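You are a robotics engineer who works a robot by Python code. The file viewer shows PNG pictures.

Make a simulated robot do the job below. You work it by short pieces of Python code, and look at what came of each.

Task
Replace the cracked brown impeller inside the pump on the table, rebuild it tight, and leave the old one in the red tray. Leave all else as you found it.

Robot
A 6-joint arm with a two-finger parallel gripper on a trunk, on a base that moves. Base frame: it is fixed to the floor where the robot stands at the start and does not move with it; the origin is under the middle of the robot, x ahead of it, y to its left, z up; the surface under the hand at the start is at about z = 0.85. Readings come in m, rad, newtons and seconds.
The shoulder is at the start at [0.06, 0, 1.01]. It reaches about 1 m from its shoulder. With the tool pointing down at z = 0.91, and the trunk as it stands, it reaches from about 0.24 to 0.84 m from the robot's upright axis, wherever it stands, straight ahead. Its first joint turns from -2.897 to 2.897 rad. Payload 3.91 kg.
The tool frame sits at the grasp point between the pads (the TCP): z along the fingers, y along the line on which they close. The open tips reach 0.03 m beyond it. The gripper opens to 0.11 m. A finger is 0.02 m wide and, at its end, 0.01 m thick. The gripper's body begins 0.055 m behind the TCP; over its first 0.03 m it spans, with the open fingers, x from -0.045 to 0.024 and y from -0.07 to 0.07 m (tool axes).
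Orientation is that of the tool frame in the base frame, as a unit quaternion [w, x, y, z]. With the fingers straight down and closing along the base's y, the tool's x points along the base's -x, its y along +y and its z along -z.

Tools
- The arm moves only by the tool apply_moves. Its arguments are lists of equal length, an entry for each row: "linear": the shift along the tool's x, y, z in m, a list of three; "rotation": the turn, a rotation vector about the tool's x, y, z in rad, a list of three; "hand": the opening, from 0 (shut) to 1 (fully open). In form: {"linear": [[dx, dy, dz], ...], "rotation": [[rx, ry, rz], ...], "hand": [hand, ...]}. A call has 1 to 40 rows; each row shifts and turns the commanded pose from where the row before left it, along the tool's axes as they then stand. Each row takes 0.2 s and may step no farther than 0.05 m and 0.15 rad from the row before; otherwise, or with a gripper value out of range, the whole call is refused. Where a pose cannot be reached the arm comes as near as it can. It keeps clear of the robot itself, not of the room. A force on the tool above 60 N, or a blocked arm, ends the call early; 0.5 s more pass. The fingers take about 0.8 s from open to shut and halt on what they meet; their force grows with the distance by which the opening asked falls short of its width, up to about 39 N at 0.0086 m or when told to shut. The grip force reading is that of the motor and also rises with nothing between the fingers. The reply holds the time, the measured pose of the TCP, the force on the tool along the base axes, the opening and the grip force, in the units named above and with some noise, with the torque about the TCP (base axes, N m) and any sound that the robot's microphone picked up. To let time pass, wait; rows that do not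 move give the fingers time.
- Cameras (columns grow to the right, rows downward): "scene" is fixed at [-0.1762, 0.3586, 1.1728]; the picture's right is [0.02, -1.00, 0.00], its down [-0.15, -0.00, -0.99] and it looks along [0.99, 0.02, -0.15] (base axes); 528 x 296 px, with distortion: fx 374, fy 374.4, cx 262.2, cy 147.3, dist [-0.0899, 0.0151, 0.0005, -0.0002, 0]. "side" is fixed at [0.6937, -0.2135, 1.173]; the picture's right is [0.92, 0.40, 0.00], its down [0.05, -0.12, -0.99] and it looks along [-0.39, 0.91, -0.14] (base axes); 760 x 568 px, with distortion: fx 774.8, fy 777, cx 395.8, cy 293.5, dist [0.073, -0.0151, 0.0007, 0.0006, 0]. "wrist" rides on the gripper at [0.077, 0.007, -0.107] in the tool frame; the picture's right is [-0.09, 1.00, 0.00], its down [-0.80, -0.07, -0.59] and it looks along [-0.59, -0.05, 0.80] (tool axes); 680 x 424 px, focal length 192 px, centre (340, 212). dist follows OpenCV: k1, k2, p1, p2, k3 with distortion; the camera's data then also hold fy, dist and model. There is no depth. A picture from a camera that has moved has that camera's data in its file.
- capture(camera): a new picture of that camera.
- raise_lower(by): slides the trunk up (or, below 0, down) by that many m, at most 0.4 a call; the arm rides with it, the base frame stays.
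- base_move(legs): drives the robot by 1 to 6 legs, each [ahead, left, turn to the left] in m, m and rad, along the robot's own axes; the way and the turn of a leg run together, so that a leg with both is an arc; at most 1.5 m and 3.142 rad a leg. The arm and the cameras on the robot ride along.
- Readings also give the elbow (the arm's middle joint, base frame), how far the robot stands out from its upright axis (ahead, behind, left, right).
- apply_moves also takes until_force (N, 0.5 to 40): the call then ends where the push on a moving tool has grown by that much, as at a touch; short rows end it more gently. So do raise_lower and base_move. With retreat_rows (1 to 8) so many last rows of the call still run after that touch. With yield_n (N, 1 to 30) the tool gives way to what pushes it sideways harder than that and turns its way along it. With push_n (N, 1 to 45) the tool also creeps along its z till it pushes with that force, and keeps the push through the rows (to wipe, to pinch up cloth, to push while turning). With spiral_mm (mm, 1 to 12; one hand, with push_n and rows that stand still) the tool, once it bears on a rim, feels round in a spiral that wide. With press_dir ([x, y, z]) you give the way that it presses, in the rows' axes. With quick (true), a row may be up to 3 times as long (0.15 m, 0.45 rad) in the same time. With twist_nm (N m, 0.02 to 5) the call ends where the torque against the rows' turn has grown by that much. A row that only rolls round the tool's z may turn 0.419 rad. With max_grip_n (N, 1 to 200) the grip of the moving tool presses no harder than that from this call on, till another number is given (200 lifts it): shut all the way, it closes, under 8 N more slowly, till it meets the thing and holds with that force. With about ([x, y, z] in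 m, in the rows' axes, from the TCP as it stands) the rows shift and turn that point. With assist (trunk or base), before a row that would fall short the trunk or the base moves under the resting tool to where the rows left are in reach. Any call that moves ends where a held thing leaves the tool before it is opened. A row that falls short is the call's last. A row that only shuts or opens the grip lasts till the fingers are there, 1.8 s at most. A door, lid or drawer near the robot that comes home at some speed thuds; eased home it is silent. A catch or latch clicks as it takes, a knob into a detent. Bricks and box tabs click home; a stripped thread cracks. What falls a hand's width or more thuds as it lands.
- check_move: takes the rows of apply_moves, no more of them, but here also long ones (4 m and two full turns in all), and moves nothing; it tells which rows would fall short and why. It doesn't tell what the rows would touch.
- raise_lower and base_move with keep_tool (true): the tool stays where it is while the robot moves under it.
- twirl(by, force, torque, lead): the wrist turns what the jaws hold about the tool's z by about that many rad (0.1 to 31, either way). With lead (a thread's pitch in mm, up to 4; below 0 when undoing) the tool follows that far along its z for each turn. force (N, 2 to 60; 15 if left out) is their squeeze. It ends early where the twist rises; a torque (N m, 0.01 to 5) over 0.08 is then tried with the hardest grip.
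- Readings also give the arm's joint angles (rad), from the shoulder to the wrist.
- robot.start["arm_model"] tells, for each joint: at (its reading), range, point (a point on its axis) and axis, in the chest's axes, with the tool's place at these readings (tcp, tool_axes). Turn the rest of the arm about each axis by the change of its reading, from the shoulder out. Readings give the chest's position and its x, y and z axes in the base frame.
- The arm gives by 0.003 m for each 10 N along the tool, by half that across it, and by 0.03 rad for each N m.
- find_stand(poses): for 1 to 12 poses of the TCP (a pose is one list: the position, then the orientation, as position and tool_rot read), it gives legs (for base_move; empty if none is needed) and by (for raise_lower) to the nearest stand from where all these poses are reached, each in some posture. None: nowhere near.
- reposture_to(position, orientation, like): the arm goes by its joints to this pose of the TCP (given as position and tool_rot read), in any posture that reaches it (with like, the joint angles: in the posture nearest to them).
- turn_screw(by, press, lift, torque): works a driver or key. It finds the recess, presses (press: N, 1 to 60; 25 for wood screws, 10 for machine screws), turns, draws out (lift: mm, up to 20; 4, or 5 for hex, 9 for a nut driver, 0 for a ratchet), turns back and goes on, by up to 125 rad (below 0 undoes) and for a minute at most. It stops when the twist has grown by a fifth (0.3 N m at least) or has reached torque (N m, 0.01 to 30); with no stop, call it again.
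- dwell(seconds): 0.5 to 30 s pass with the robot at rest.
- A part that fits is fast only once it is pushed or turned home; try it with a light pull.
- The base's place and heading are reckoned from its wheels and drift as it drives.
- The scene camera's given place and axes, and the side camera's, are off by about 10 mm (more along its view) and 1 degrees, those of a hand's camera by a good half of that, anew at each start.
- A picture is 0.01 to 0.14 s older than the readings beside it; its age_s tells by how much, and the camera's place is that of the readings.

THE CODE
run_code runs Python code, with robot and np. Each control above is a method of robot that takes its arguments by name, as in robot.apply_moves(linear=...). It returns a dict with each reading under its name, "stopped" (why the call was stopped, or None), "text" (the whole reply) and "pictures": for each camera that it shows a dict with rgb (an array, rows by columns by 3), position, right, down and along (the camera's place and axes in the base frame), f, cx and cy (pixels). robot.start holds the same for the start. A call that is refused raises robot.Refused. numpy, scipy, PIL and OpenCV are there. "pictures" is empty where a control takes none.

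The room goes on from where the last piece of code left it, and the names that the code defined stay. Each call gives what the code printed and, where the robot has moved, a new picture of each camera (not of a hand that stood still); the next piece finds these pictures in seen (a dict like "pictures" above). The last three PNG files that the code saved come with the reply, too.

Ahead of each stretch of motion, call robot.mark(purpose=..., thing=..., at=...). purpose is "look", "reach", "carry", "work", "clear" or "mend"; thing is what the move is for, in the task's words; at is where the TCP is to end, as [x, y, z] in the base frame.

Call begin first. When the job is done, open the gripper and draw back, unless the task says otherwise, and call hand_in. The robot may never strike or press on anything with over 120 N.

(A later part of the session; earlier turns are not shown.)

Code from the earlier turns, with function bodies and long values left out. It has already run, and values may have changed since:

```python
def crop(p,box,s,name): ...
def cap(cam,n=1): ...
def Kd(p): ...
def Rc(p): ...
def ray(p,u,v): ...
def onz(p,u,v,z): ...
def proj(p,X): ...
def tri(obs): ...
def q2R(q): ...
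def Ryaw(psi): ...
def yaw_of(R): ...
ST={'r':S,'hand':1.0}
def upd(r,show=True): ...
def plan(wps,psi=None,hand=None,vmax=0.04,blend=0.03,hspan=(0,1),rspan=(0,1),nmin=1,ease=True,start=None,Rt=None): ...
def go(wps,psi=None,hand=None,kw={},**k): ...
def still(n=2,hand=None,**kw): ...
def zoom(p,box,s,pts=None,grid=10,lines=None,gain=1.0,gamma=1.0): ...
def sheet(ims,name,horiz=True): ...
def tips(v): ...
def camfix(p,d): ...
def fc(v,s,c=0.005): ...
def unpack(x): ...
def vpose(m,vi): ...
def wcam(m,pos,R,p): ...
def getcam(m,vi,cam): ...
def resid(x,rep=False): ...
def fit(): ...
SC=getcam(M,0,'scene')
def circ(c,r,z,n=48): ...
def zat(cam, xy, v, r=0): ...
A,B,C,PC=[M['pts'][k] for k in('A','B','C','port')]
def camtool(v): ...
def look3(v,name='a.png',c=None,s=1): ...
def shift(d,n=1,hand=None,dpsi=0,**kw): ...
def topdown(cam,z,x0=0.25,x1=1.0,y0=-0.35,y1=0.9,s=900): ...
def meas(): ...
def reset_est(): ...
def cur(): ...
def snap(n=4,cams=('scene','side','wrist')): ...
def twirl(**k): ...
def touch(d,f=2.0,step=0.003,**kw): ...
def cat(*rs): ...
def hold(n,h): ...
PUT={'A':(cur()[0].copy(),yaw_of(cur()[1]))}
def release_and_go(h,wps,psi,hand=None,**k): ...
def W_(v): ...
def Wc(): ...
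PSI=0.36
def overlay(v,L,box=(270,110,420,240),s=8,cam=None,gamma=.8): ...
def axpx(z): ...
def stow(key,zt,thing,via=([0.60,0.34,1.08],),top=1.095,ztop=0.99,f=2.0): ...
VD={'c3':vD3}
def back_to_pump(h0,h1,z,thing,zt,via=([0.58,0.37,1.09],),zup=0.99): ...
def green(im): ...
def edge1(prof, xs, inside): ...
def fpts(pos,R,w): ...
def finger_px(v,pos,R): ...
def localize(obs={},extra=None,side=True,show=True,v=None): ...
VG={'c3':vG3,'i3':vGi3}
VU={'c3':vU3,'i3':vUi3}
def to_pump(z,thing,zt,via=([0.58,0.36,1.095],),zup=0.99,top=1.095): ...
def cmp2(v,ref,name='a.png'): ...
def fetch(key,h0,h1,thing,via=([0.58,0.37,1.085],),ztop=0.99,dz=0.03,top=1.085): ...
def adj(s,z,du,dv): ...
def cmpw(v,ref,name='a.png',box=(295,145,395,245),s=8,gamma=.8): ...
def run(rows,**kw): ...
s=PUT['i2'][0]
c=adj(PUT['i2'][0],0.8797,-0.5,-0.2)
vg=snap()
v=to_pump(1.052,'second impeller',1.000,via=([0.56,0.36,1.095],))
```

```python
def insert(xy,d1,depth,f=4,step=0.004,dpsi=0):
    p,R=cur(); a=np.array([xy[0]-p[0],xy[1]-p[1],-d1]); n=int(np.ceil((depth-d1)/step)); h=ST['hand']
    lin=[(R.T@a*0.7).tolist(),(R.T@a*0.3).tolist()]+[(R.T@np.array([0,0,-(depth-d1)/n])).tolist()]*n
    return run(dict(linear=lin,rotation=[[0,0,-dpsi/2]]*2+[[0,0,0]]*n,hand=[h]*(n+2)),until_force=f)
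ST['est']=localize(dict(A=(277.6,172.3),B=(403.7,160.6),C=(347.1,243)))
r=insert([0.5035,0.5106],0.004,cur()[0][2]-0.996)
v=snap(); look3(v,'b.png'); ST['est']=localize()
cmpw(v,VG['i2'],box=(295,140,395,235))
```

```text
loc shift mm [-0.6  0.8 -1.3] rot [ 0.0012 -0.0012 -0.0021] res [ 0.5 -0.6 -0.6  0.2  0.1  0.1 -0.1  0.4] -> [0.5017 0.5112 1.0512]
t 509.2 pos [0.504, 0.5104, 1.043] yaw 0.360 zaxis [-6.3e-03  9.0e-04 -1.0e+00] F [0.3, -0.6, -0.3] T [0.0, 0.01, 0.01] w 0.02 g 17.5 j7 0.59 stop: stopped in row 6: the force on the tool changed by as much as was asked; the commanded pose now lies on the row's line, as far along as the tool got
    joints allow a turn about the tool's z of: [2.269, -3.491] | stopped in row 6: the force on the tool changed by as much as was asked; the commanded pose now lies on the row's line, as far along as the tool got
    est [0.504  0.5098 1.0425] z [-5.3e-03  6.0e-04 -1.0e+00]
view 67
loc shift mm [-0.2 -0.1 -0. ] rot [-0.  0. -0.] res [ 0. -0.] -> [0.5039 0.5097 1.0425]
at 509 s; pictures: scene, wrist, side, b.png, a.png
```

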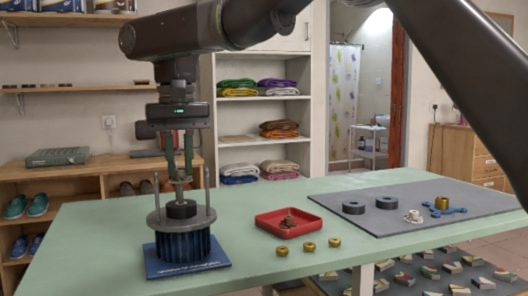

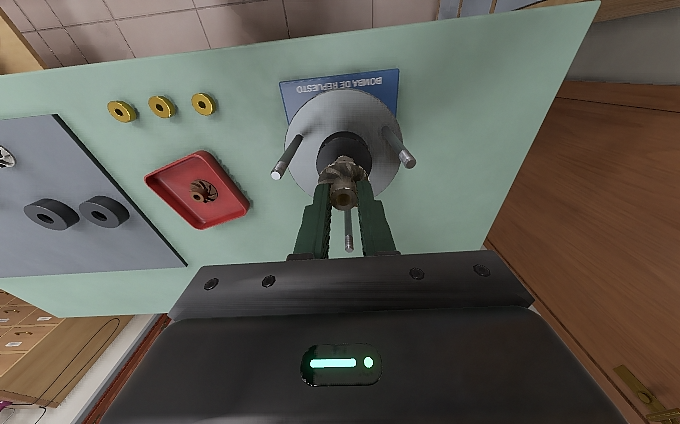

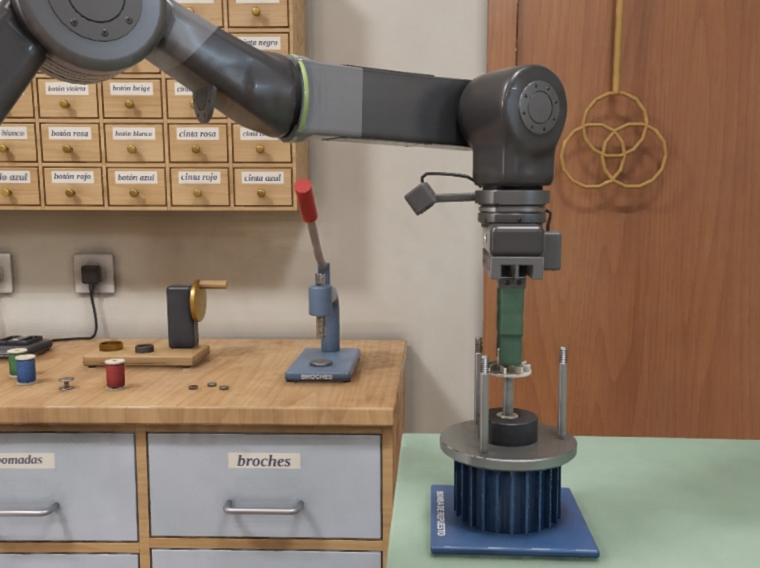

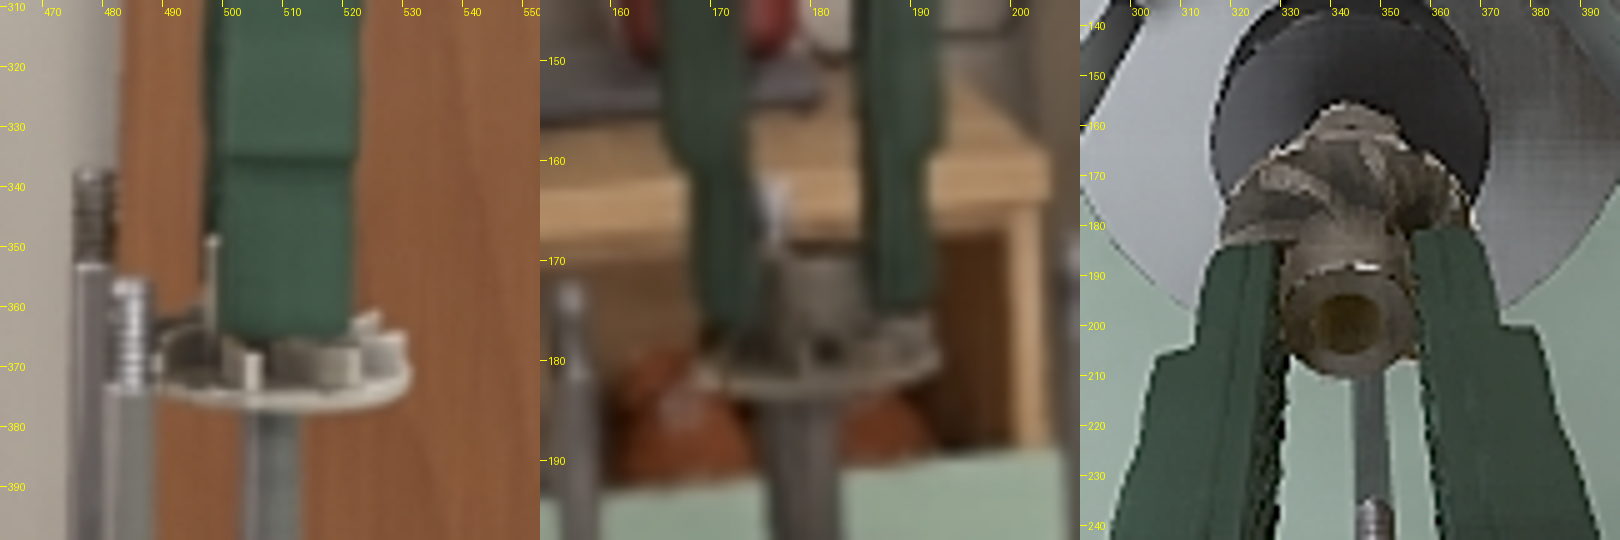

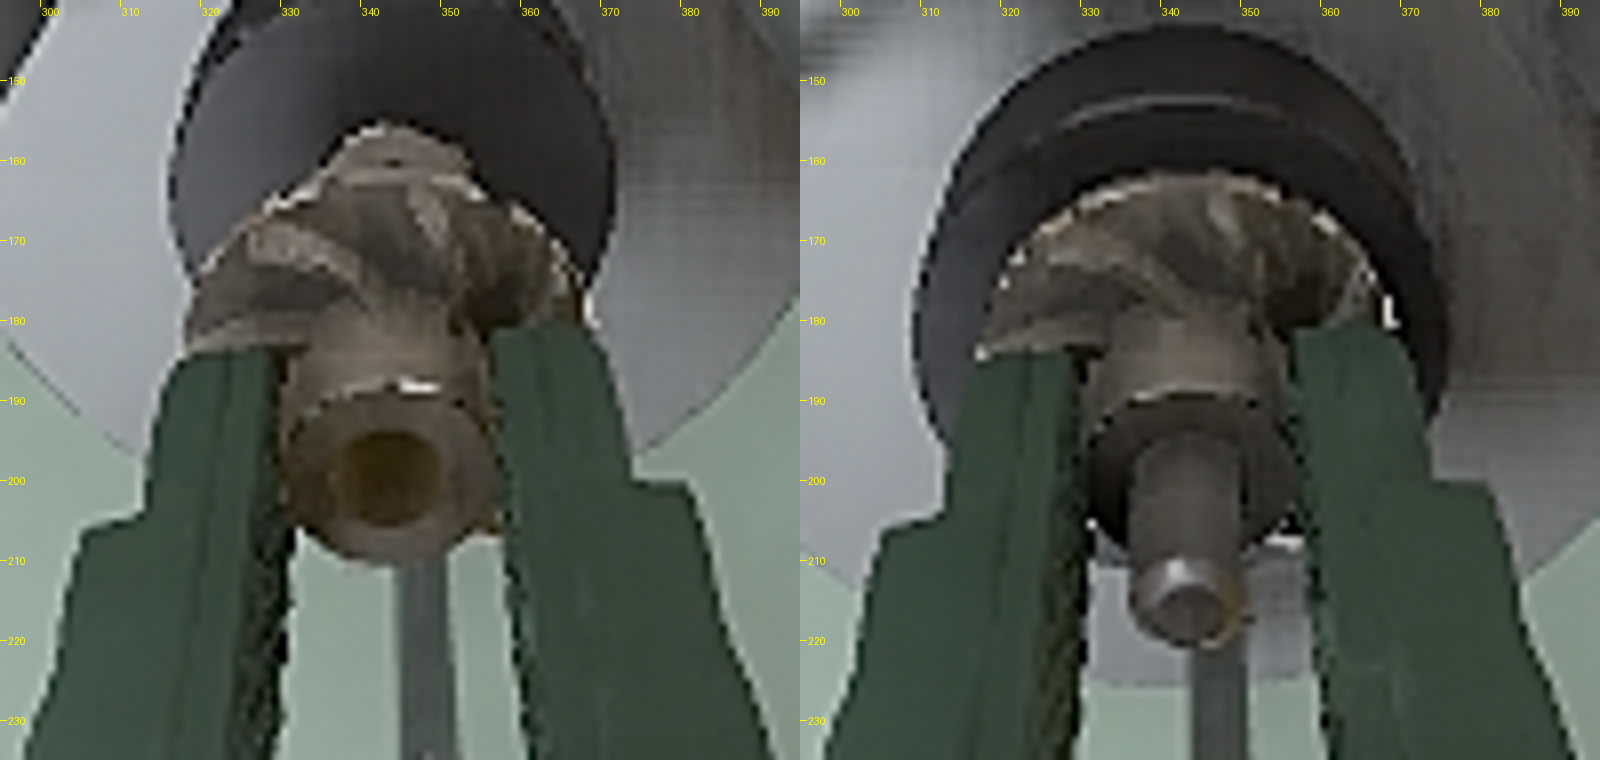

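```python
sheet([overlay(v,[circ(n,.0035,1.0257) for n in(A,B,C)]+[circ(PC,.0287,.9577)],box=(260,115,430,260))],'c.png')
sheet([zoom(x['side'],(480,345,545,400),12,gamma=.8) for x in(v,VU['i2'])],'b.png')
```

```text
at 509 s; pictures: c.png, b.png
```

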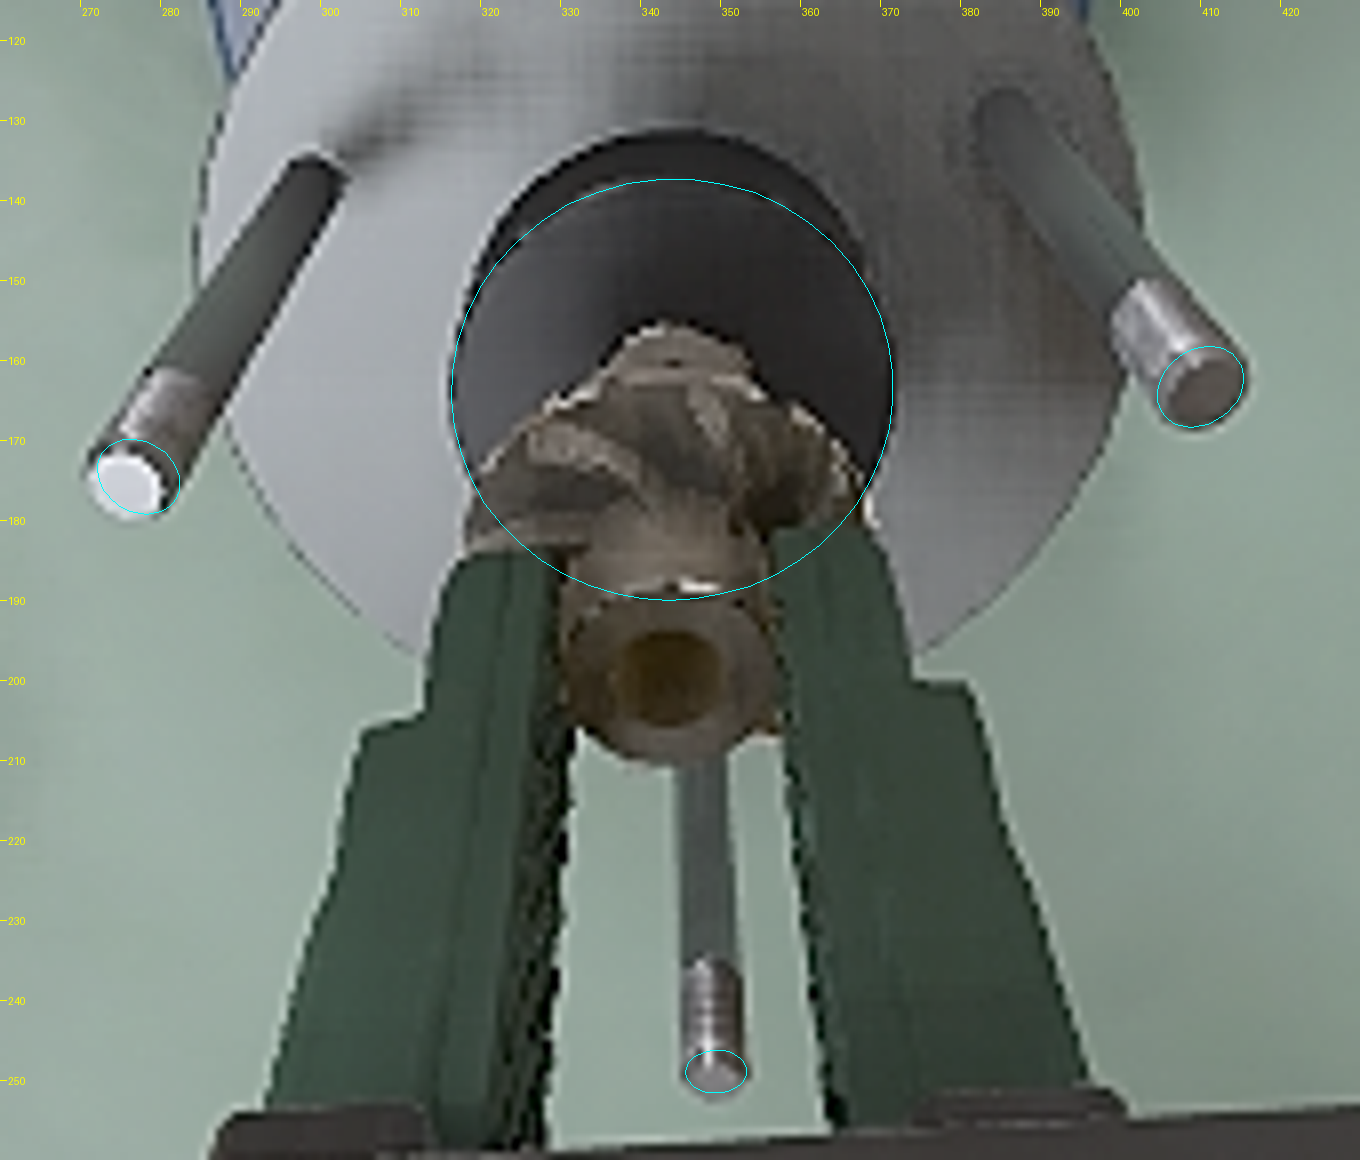

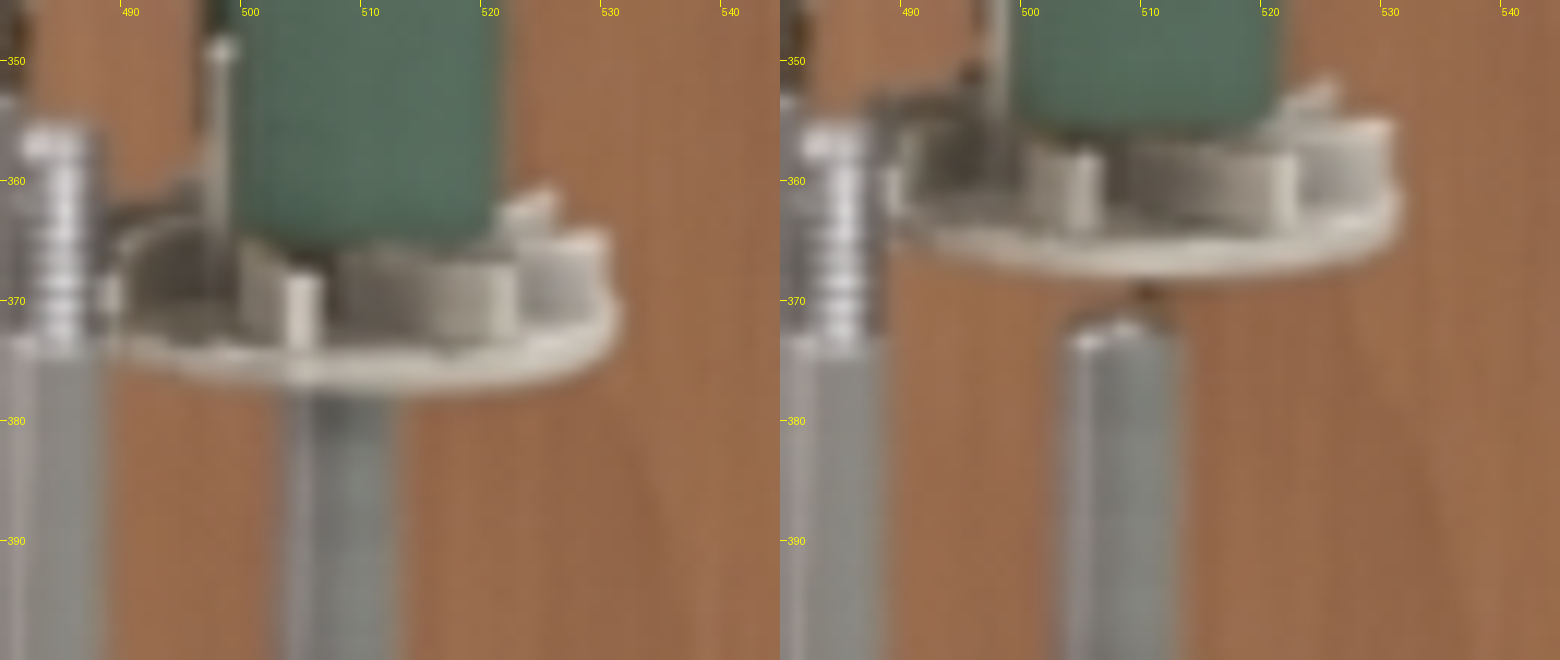

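```python
ST['est']=localize(dict(A=(276.2,175.3),B=(410.5,163.5),C=(349.2,249.2)))
r=insert([0.5033,0.5108],0.0,cur()[0][2]-0.996)
v=snap(); look3(v,'b.png'); ST['est']=localize()
cmpw(v,VG['i2'],box=(295,140,395,235))
```

```text
loc shift mm [-0.   0.3 -0.6] rot [ 0.0005 -0.0014 -0.0009] res [ 0.5 -0.3 -0.6  0.1  0.1  0.1  0.1  0.5] -> [0.5038 0.51   1.042 ]
t 512.7 pos [0.5031, 0.5117, 0.9995] yaw 0.360 zaxis [-6.3e-03  9.0e-04 -1.0e+00] F [0.6, 0.1, 0.7] T [-0.01, -0.01, 0.0] w 0.02 g 17.9 j7 0.59 stop: stopped in row 14: the force on the tool changed by as much as was asked; the commanded pose now lies on the row's line, as far along as the tool got
    joints allow a turn about the tool's z of: [2.269, -3.491] | stopped in row 14: the force on the tool changed by as much as was asked; the commanded pose now lies on the row's line, as far along as the tool got
    est [0.503  0.5112 1.0001] z [-5.1e-03  9.0e-04 -1.0e+00]
view 68
loc shift mm [-0.1  0.   0.1] rot [-0.  0. -0.] res [0. 0.] -> [0.503  0.5112 1.0001]
at 513 s; pictures: scene, wrist, side, b.png, a.png
```

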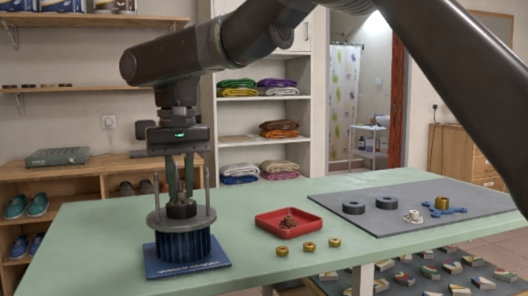

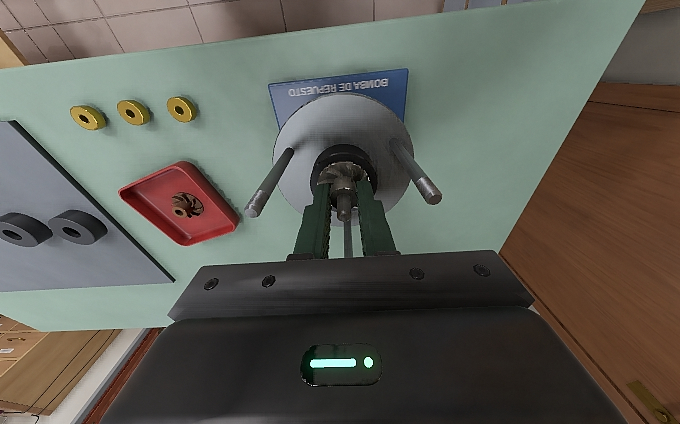

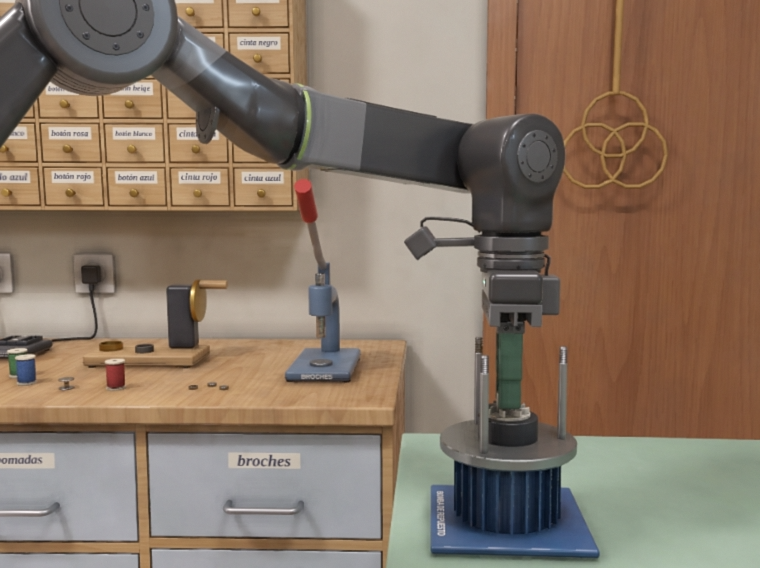

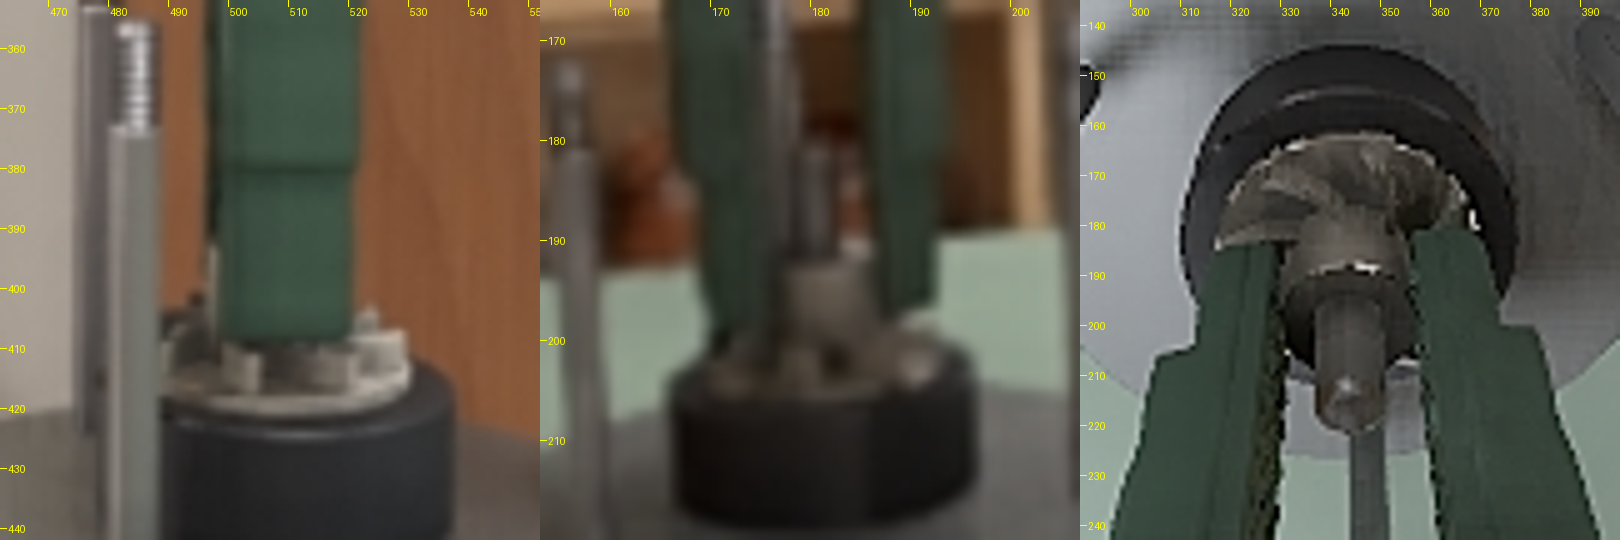

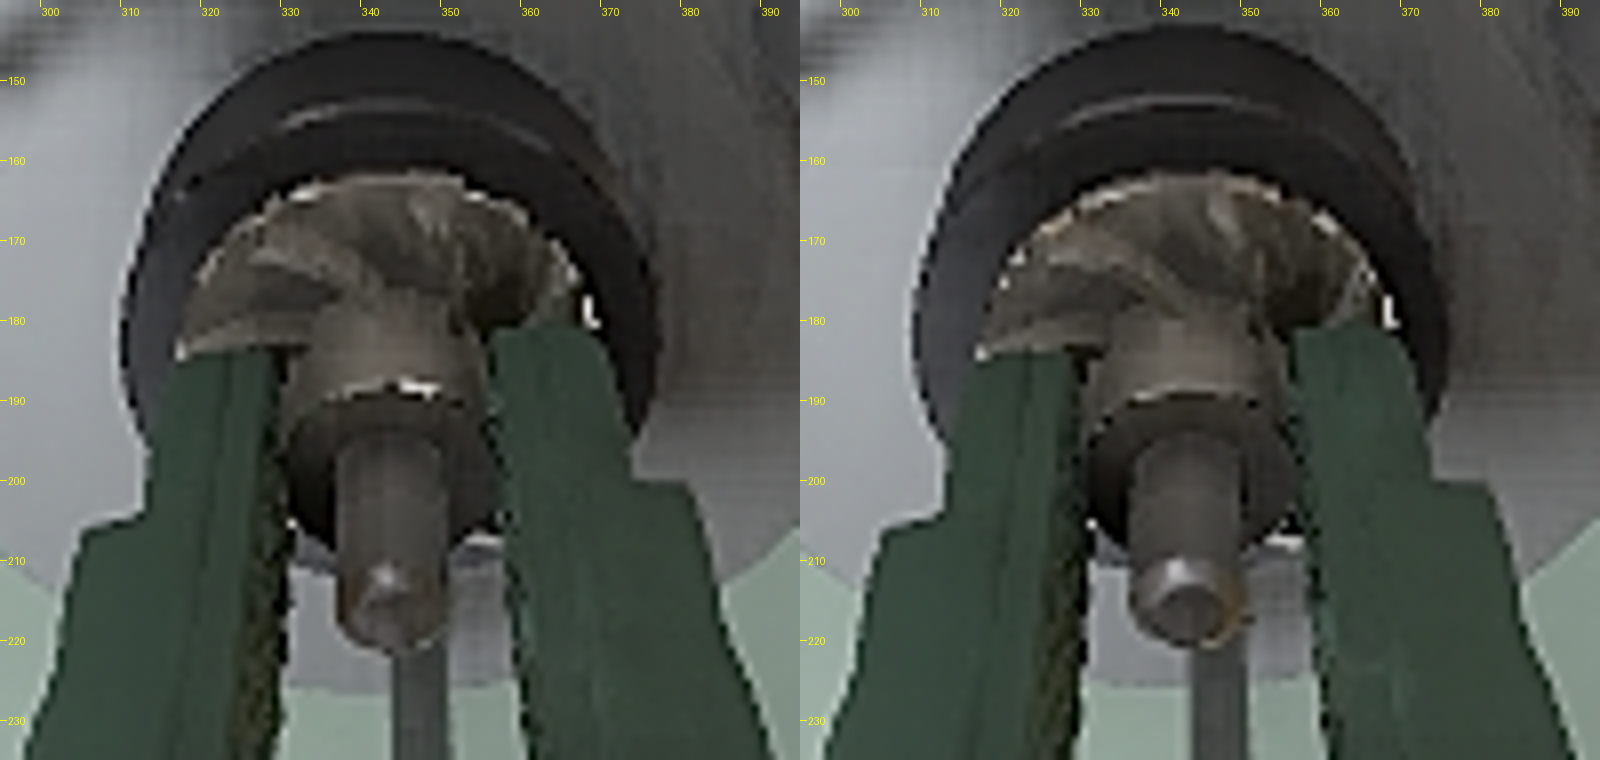

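```python
v=fetch('c2',0.28,0.62,'second stage casing',via=([0.60,0.36,1.075],),dz=0.028)
s=PUT['c2'][0]
sheet([overlay(v,[circ(s,.0287,0.8797),circ(s,.0113,0.8797)],box=(295,135,395,225),s=10)],'a.png')
```

```text
t 517.4 pos [0.7429, 0.1336, 0.9228] yaw 0.360 zaxis [ 0.003  -0.0055 -1.    ] F [0.6, 0.7, -0.4] T [-0.02, 0.0, 0.02] w 0.0681 g 0.0 j7 -0.072 stop: None
    joints allow a turn about the tool's z of: [2.967, -2.793]
    miss mm [2.  1.1 2.3] rot [-0.005  -0.0055  0.0019]
    est [0.7419 0.1326 0.9223] z [ 0.0027 -0.0025 -1.    ]
view 69
at 517 s; pictures: scene, wrist, side, a.png
```

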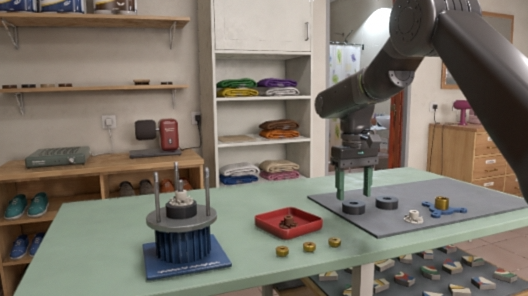

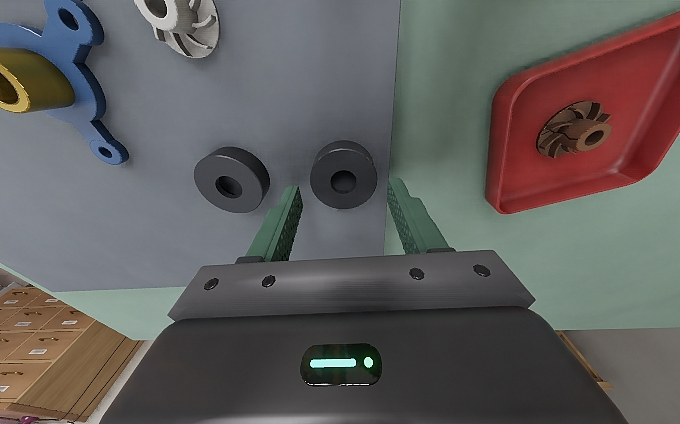

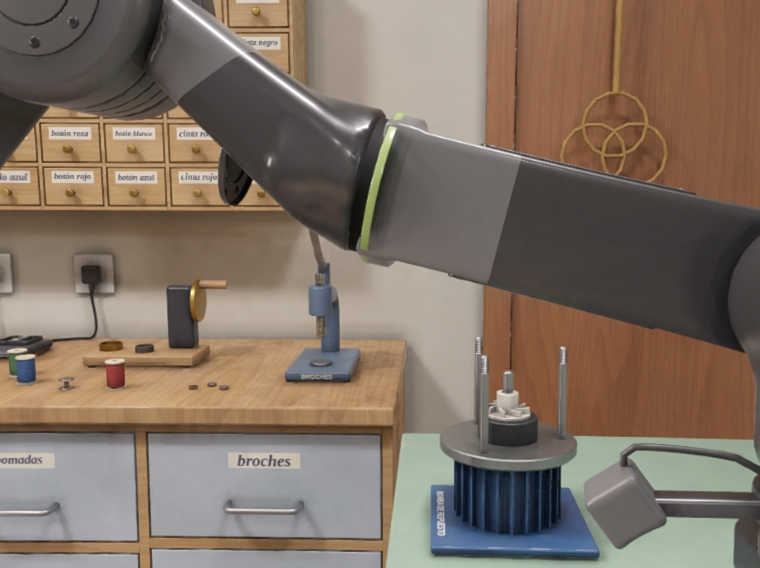

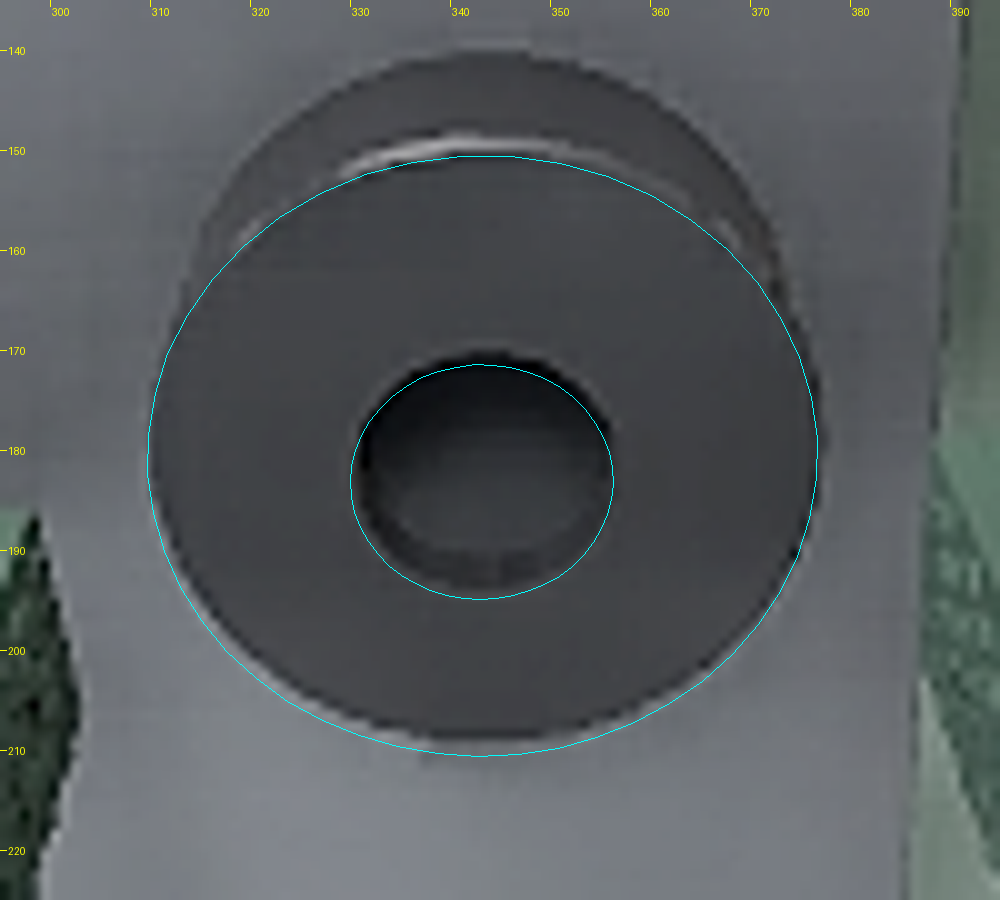

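```python
c=adj(PUT['c2'][0],0.8797,0.5,-1.3)
r=go([[c[0],c[1],0.893]],PSI,0.59,vmax=0.012)
r=still(2,hand=0.0,max_grip_n=20)
vg=snap(); cmpw(vg,VD['c2'],'b.png',gamma=1.0)
v=to_pump(1.044,'second stage casing',0.994,via=([0.60,0.36,1.085],))
cmp2(v,VU['c2'])
sheet([overlay(v,[circ(n,.0035,1.0257) for n in(A,B,C)],box=(260,115,430,260))],'c.png')
```

```text
t 518.6 pos [0.7382, 0.1317, 0.8945] yaw 0.362 zaxis [ 2.e-03  4.e-04 -1.e+00] F [0.1, 0.3, 0.1] T [0.03, 0.01, -0.01] w 0.0662 g 0.1 j7 -0.077 stop: None
    joints allow a turn about the tool's z of: [2.967, -2.793]
    miss mm [-0.2 -0.4  1.2] rot [ 0.0014 -0.0019  0.0028]
    est [0.7392 0.1318 0.8935] z [ 6.e-04  5.e-04 -1.e+00]
t 519.8 pos [0.739, 0.1312, 0.8952] yaw 0.362 zaxis [ 4.e-04 -2.e-03 -1.e+00] F [0.2, 0.2, 0.3] T [-0.03, -0.01, 0.0] w 0.0573 g 18.6 j7 -0.077 stop: None
    mean force: [-0.02, -0.17, 0.11] | joints allow a turn about the tool's z of: [2.967, -2.793]
    miss mm [-0.3 -1.3  0.9] rot [-0.0018  0.0005  0.0011]
    est [0.7391 0.1314 0.8937] z [ 5.e-04  0.e+00 -1.e+00]
view 70
t 521.3 pos [0.7153, 0.1703, 1.0039] yaw 0.362 zaxis [ 0.0027 -0.0036 -1.    ] F [-0.5, -0.3, 0.6] T [-0.01, 0.0, -0.01] w 0.0391 g 0.1 j7 -0.007 stop: stopped in row 6: the held thing left the tool; the commanded pose is now the measured one
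    joints allow a turn about the tool's z of: [2.967, -2.967] | stopped in row 6: the held thing left the tool; the commanded pose is now the measured one
    est [0.7156 0.1706 1.0046] z [ 0.0032 -0.0043 -1.    ]
Traceback (most recent call last):
  File "code64", line 6, in <module>
    v=to_pump(1.044,'second stage casing',0.994,via=([0.60,0.36,1.085],))
  File "code49", line 8, in to_pump
    r=run(rows); assert not r['stopped']
                        ^^^^^^^^^^^^^^^^
AssertionError
at 522 s; pictures: scene, wrist, side, b.png
```

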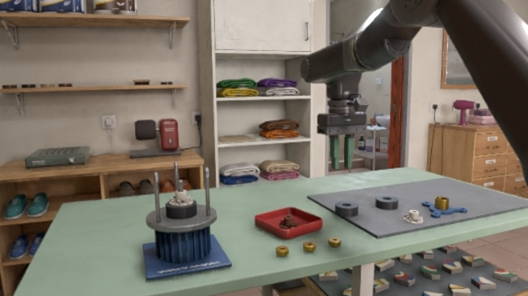

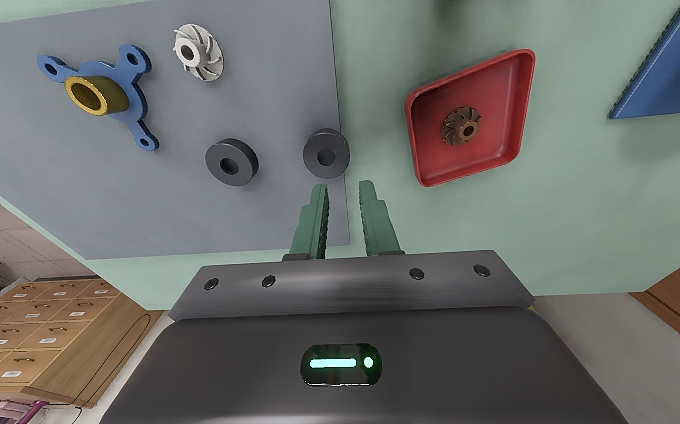

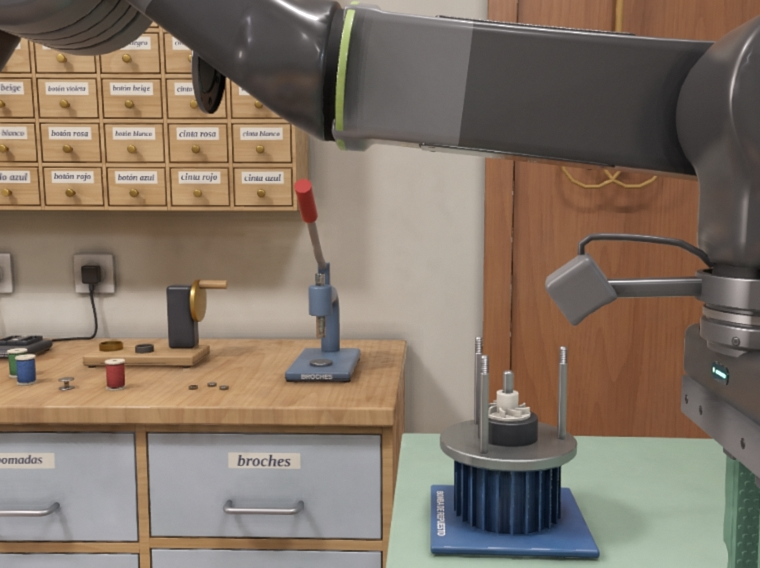

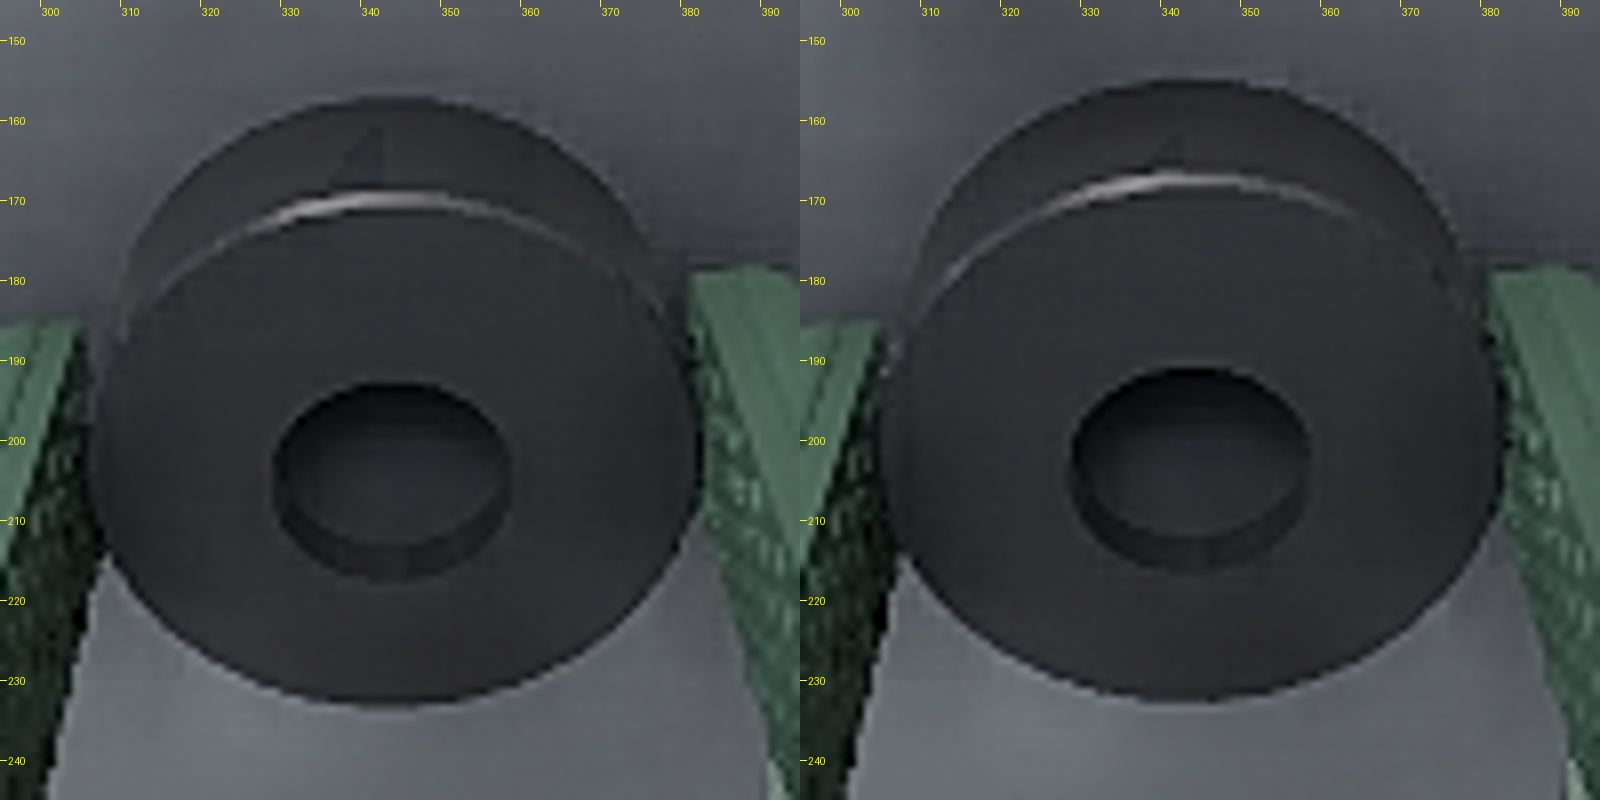

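```python
print(ST['r']['text'])
v=snap()
c=onz(Wc(),326.5,158.3,0.8797); print(c)
sheet([overlay(v,[circ(c,.0287,0.8797),circ(c,.0113,0.8797),circ(c,.0287,0.8577)],box=(290,115,370,195),s=10,gamma=1.0),zoom(v['scene'],(320,185,410,235),9,lines=[proj(SC,circ(c,.0287,z)) for z in(.8797,.8577)])],'a.png')
```

```text
time_s: 521.3
position: [0.7153, 0.1703, 1.0039]
tool_rot: [0.001, -0.18, 0.984, -0.002]
ft_force: [-0.5, -0.3, 0.6]
wrist_torque: [-0.01, 0.0, -0.01]
grip_width: 0.0391
grasp_force: 0.1
joint angles: [-0.353, 0.946, 0.0, 0.74, -0.003, 1.452, -0.007]
elbow: [0.3594, 0.1085, 1.3036]
joints allow a turn about the tool's z of: [2.967, -2.967]
trunk travel left (down, up): [-0.425, 0.115]
robot x, y, heading: [-0.0002, 0.0022, 0.005]
stands out: [0.763, 0.28, 0.28, 0.28]
chest position: [0.0021, -0.0, 1.0095]
chest axes: [[1.0, 0.0001, -0.0025], [-0.0001, 1.0, -0.0004], [0.0025, 0.0004, 1.0]]
stopped in row 6: the held thing left the tool; the commanded pose is now the measured one
view 71
[0.72828837 0.15269766 0.8797    ]
at 523 s; pictures: a.png
```

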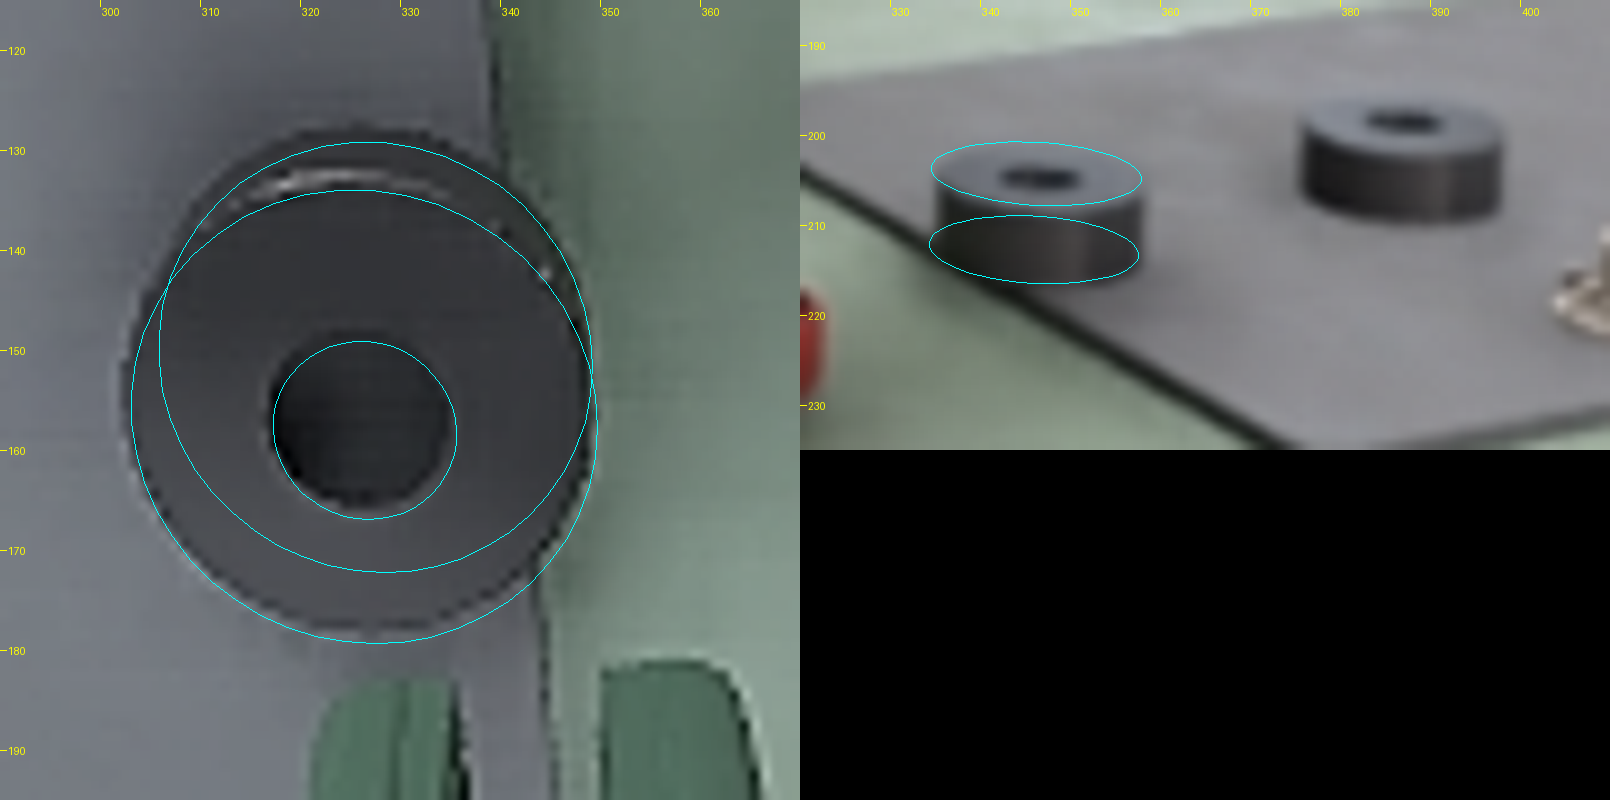

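```python
c=adj(c,0.8797,-0.7,-1.3); c2p=c.copy(); ST['hand']=0.25
robot.mark(purpose='mend',thing='second stage casing',at=[c[0],c[1],0.892])
r=go([[c[0],c[1],0.96],[c[0],c[1],0.922]],PSI,0.62,vmax=0.025,blend=0.02,hspan=(0,0.6))
v=snap()
sheet([overlay(v,[circ(c,.0287,0.8797),circ(c,.0113,0.8797)],box=(295,135,395,225),s=10)],'a.png')
```

```text
t 524.3 pos [0.7273, 0.1518, 0.9231] yaw 0.360 zaxis [-0.0011  0.0059 -1.    ] F [-0.5, 0.3, 0.3] T [-0.01, -0.02, 0.0] w 0.0689 g 0.1 j7 -0.045 stop: None
    joints allow a turn about the tool's z of: [2.967, -2.967]
    miss mm [1.  0.  0.4] rot [0.0059 0.001  0.0001]
    est [0.7274 0.1515 0.9222] z [-5.e-04  3.e-03 -1.e+00]
view 72
at 524 s; pictures: scene, wrist, side, a.png
```

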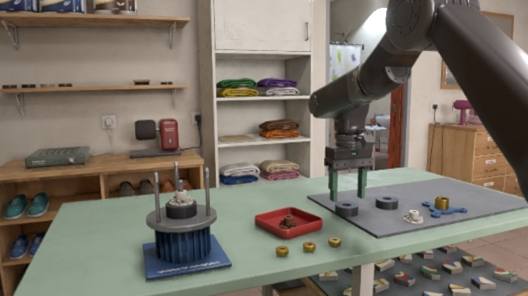

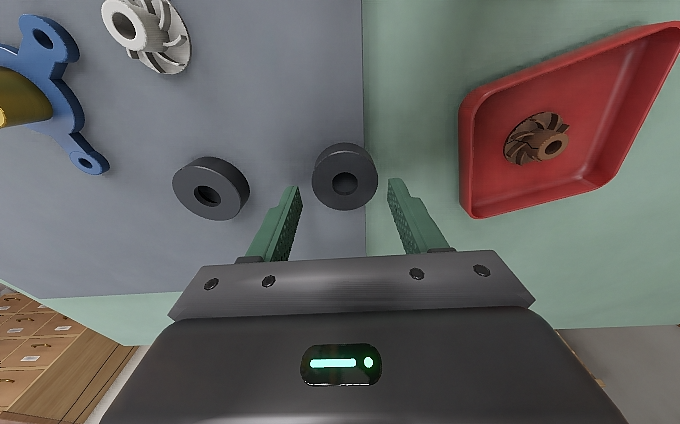

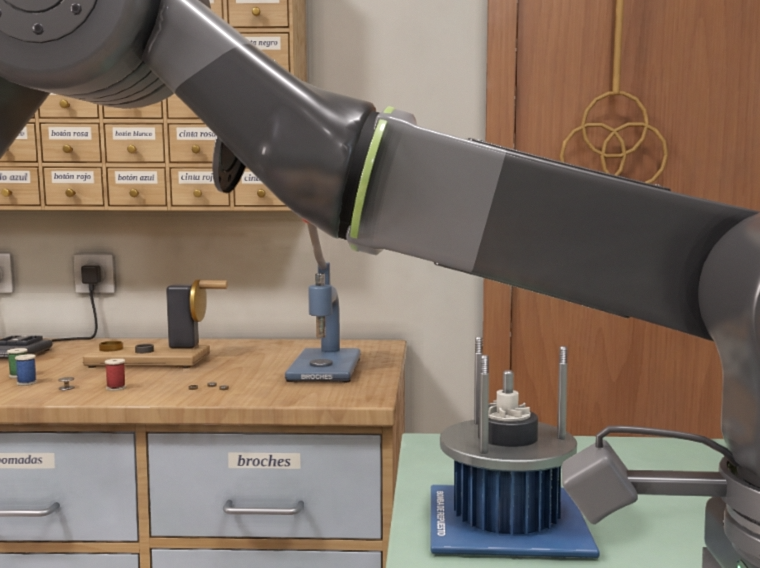

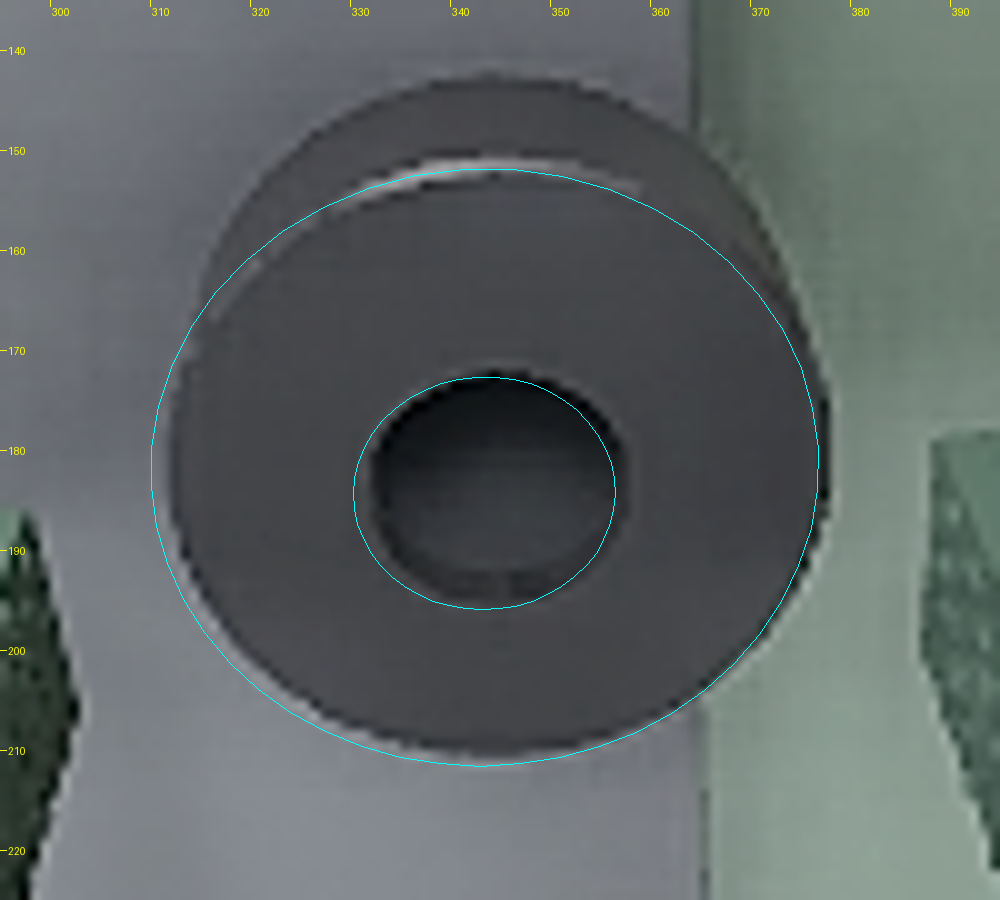

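```python
u,w=proj(Wc(),c2p)[0]; c=onz(Wc(),u+1.5,w-0.8,0.8785); print(c)
r=go([[c[0],c[1],0.8915]],PSI,0.59,vmax=0.012)
r=still(2,hand=0.0,max_grip_n=32)
vg=snap(); cmpw(vg,VD['c2'],'b.png',gamma=1.0)
```

```text
[0.72643569 0.15272694 0.8785    ]
t 525.5 pos [0.7268, 0.1529, 0.8911] yaw 0.358 zaxis [ 0.0055  0.003  -1.    ] F [0.8, -0.6, -0.2] T [0.0, -0.01, -0.03] w 0.0668 g 0.0 j7 -0.04 stop: None
    joints allow a turn about the tool's z of: [2.967, -2.967]
    miss mm [ 0.7 -0.2 -0.2] rot [ 0.0019 -0.0042  0.0001]
    est [0.7267 0.1526 0.8914] z [ 1.4e-03  6.0e-04 -1.0e+00]
t 526.7 pos [0.7268, 0.1532, 0.8911] yaw 0.360 zaxis [-2.e-03 -4.e-04 -1.e+00] F [0.5, 0.5, 0.1] T [-0.03, -0.03, 0.02] w 0.0556 g 30.3 j7 -0.04 stop: None
    mean force: [0.0, -0.05, 0.03] | joints allow a turn about the tool's z of: [2.967, -2.967]
    miss mm [ 0.5  0.7 -0.1] rot [-0.0011  0.002   0.0002]
    est [0.7268 0.1528 0.8914] z [ 9.e-04  4.e-04 -1.e+00]
view 73
at 527 s; pictures: scene, wrist, side, b.png
```

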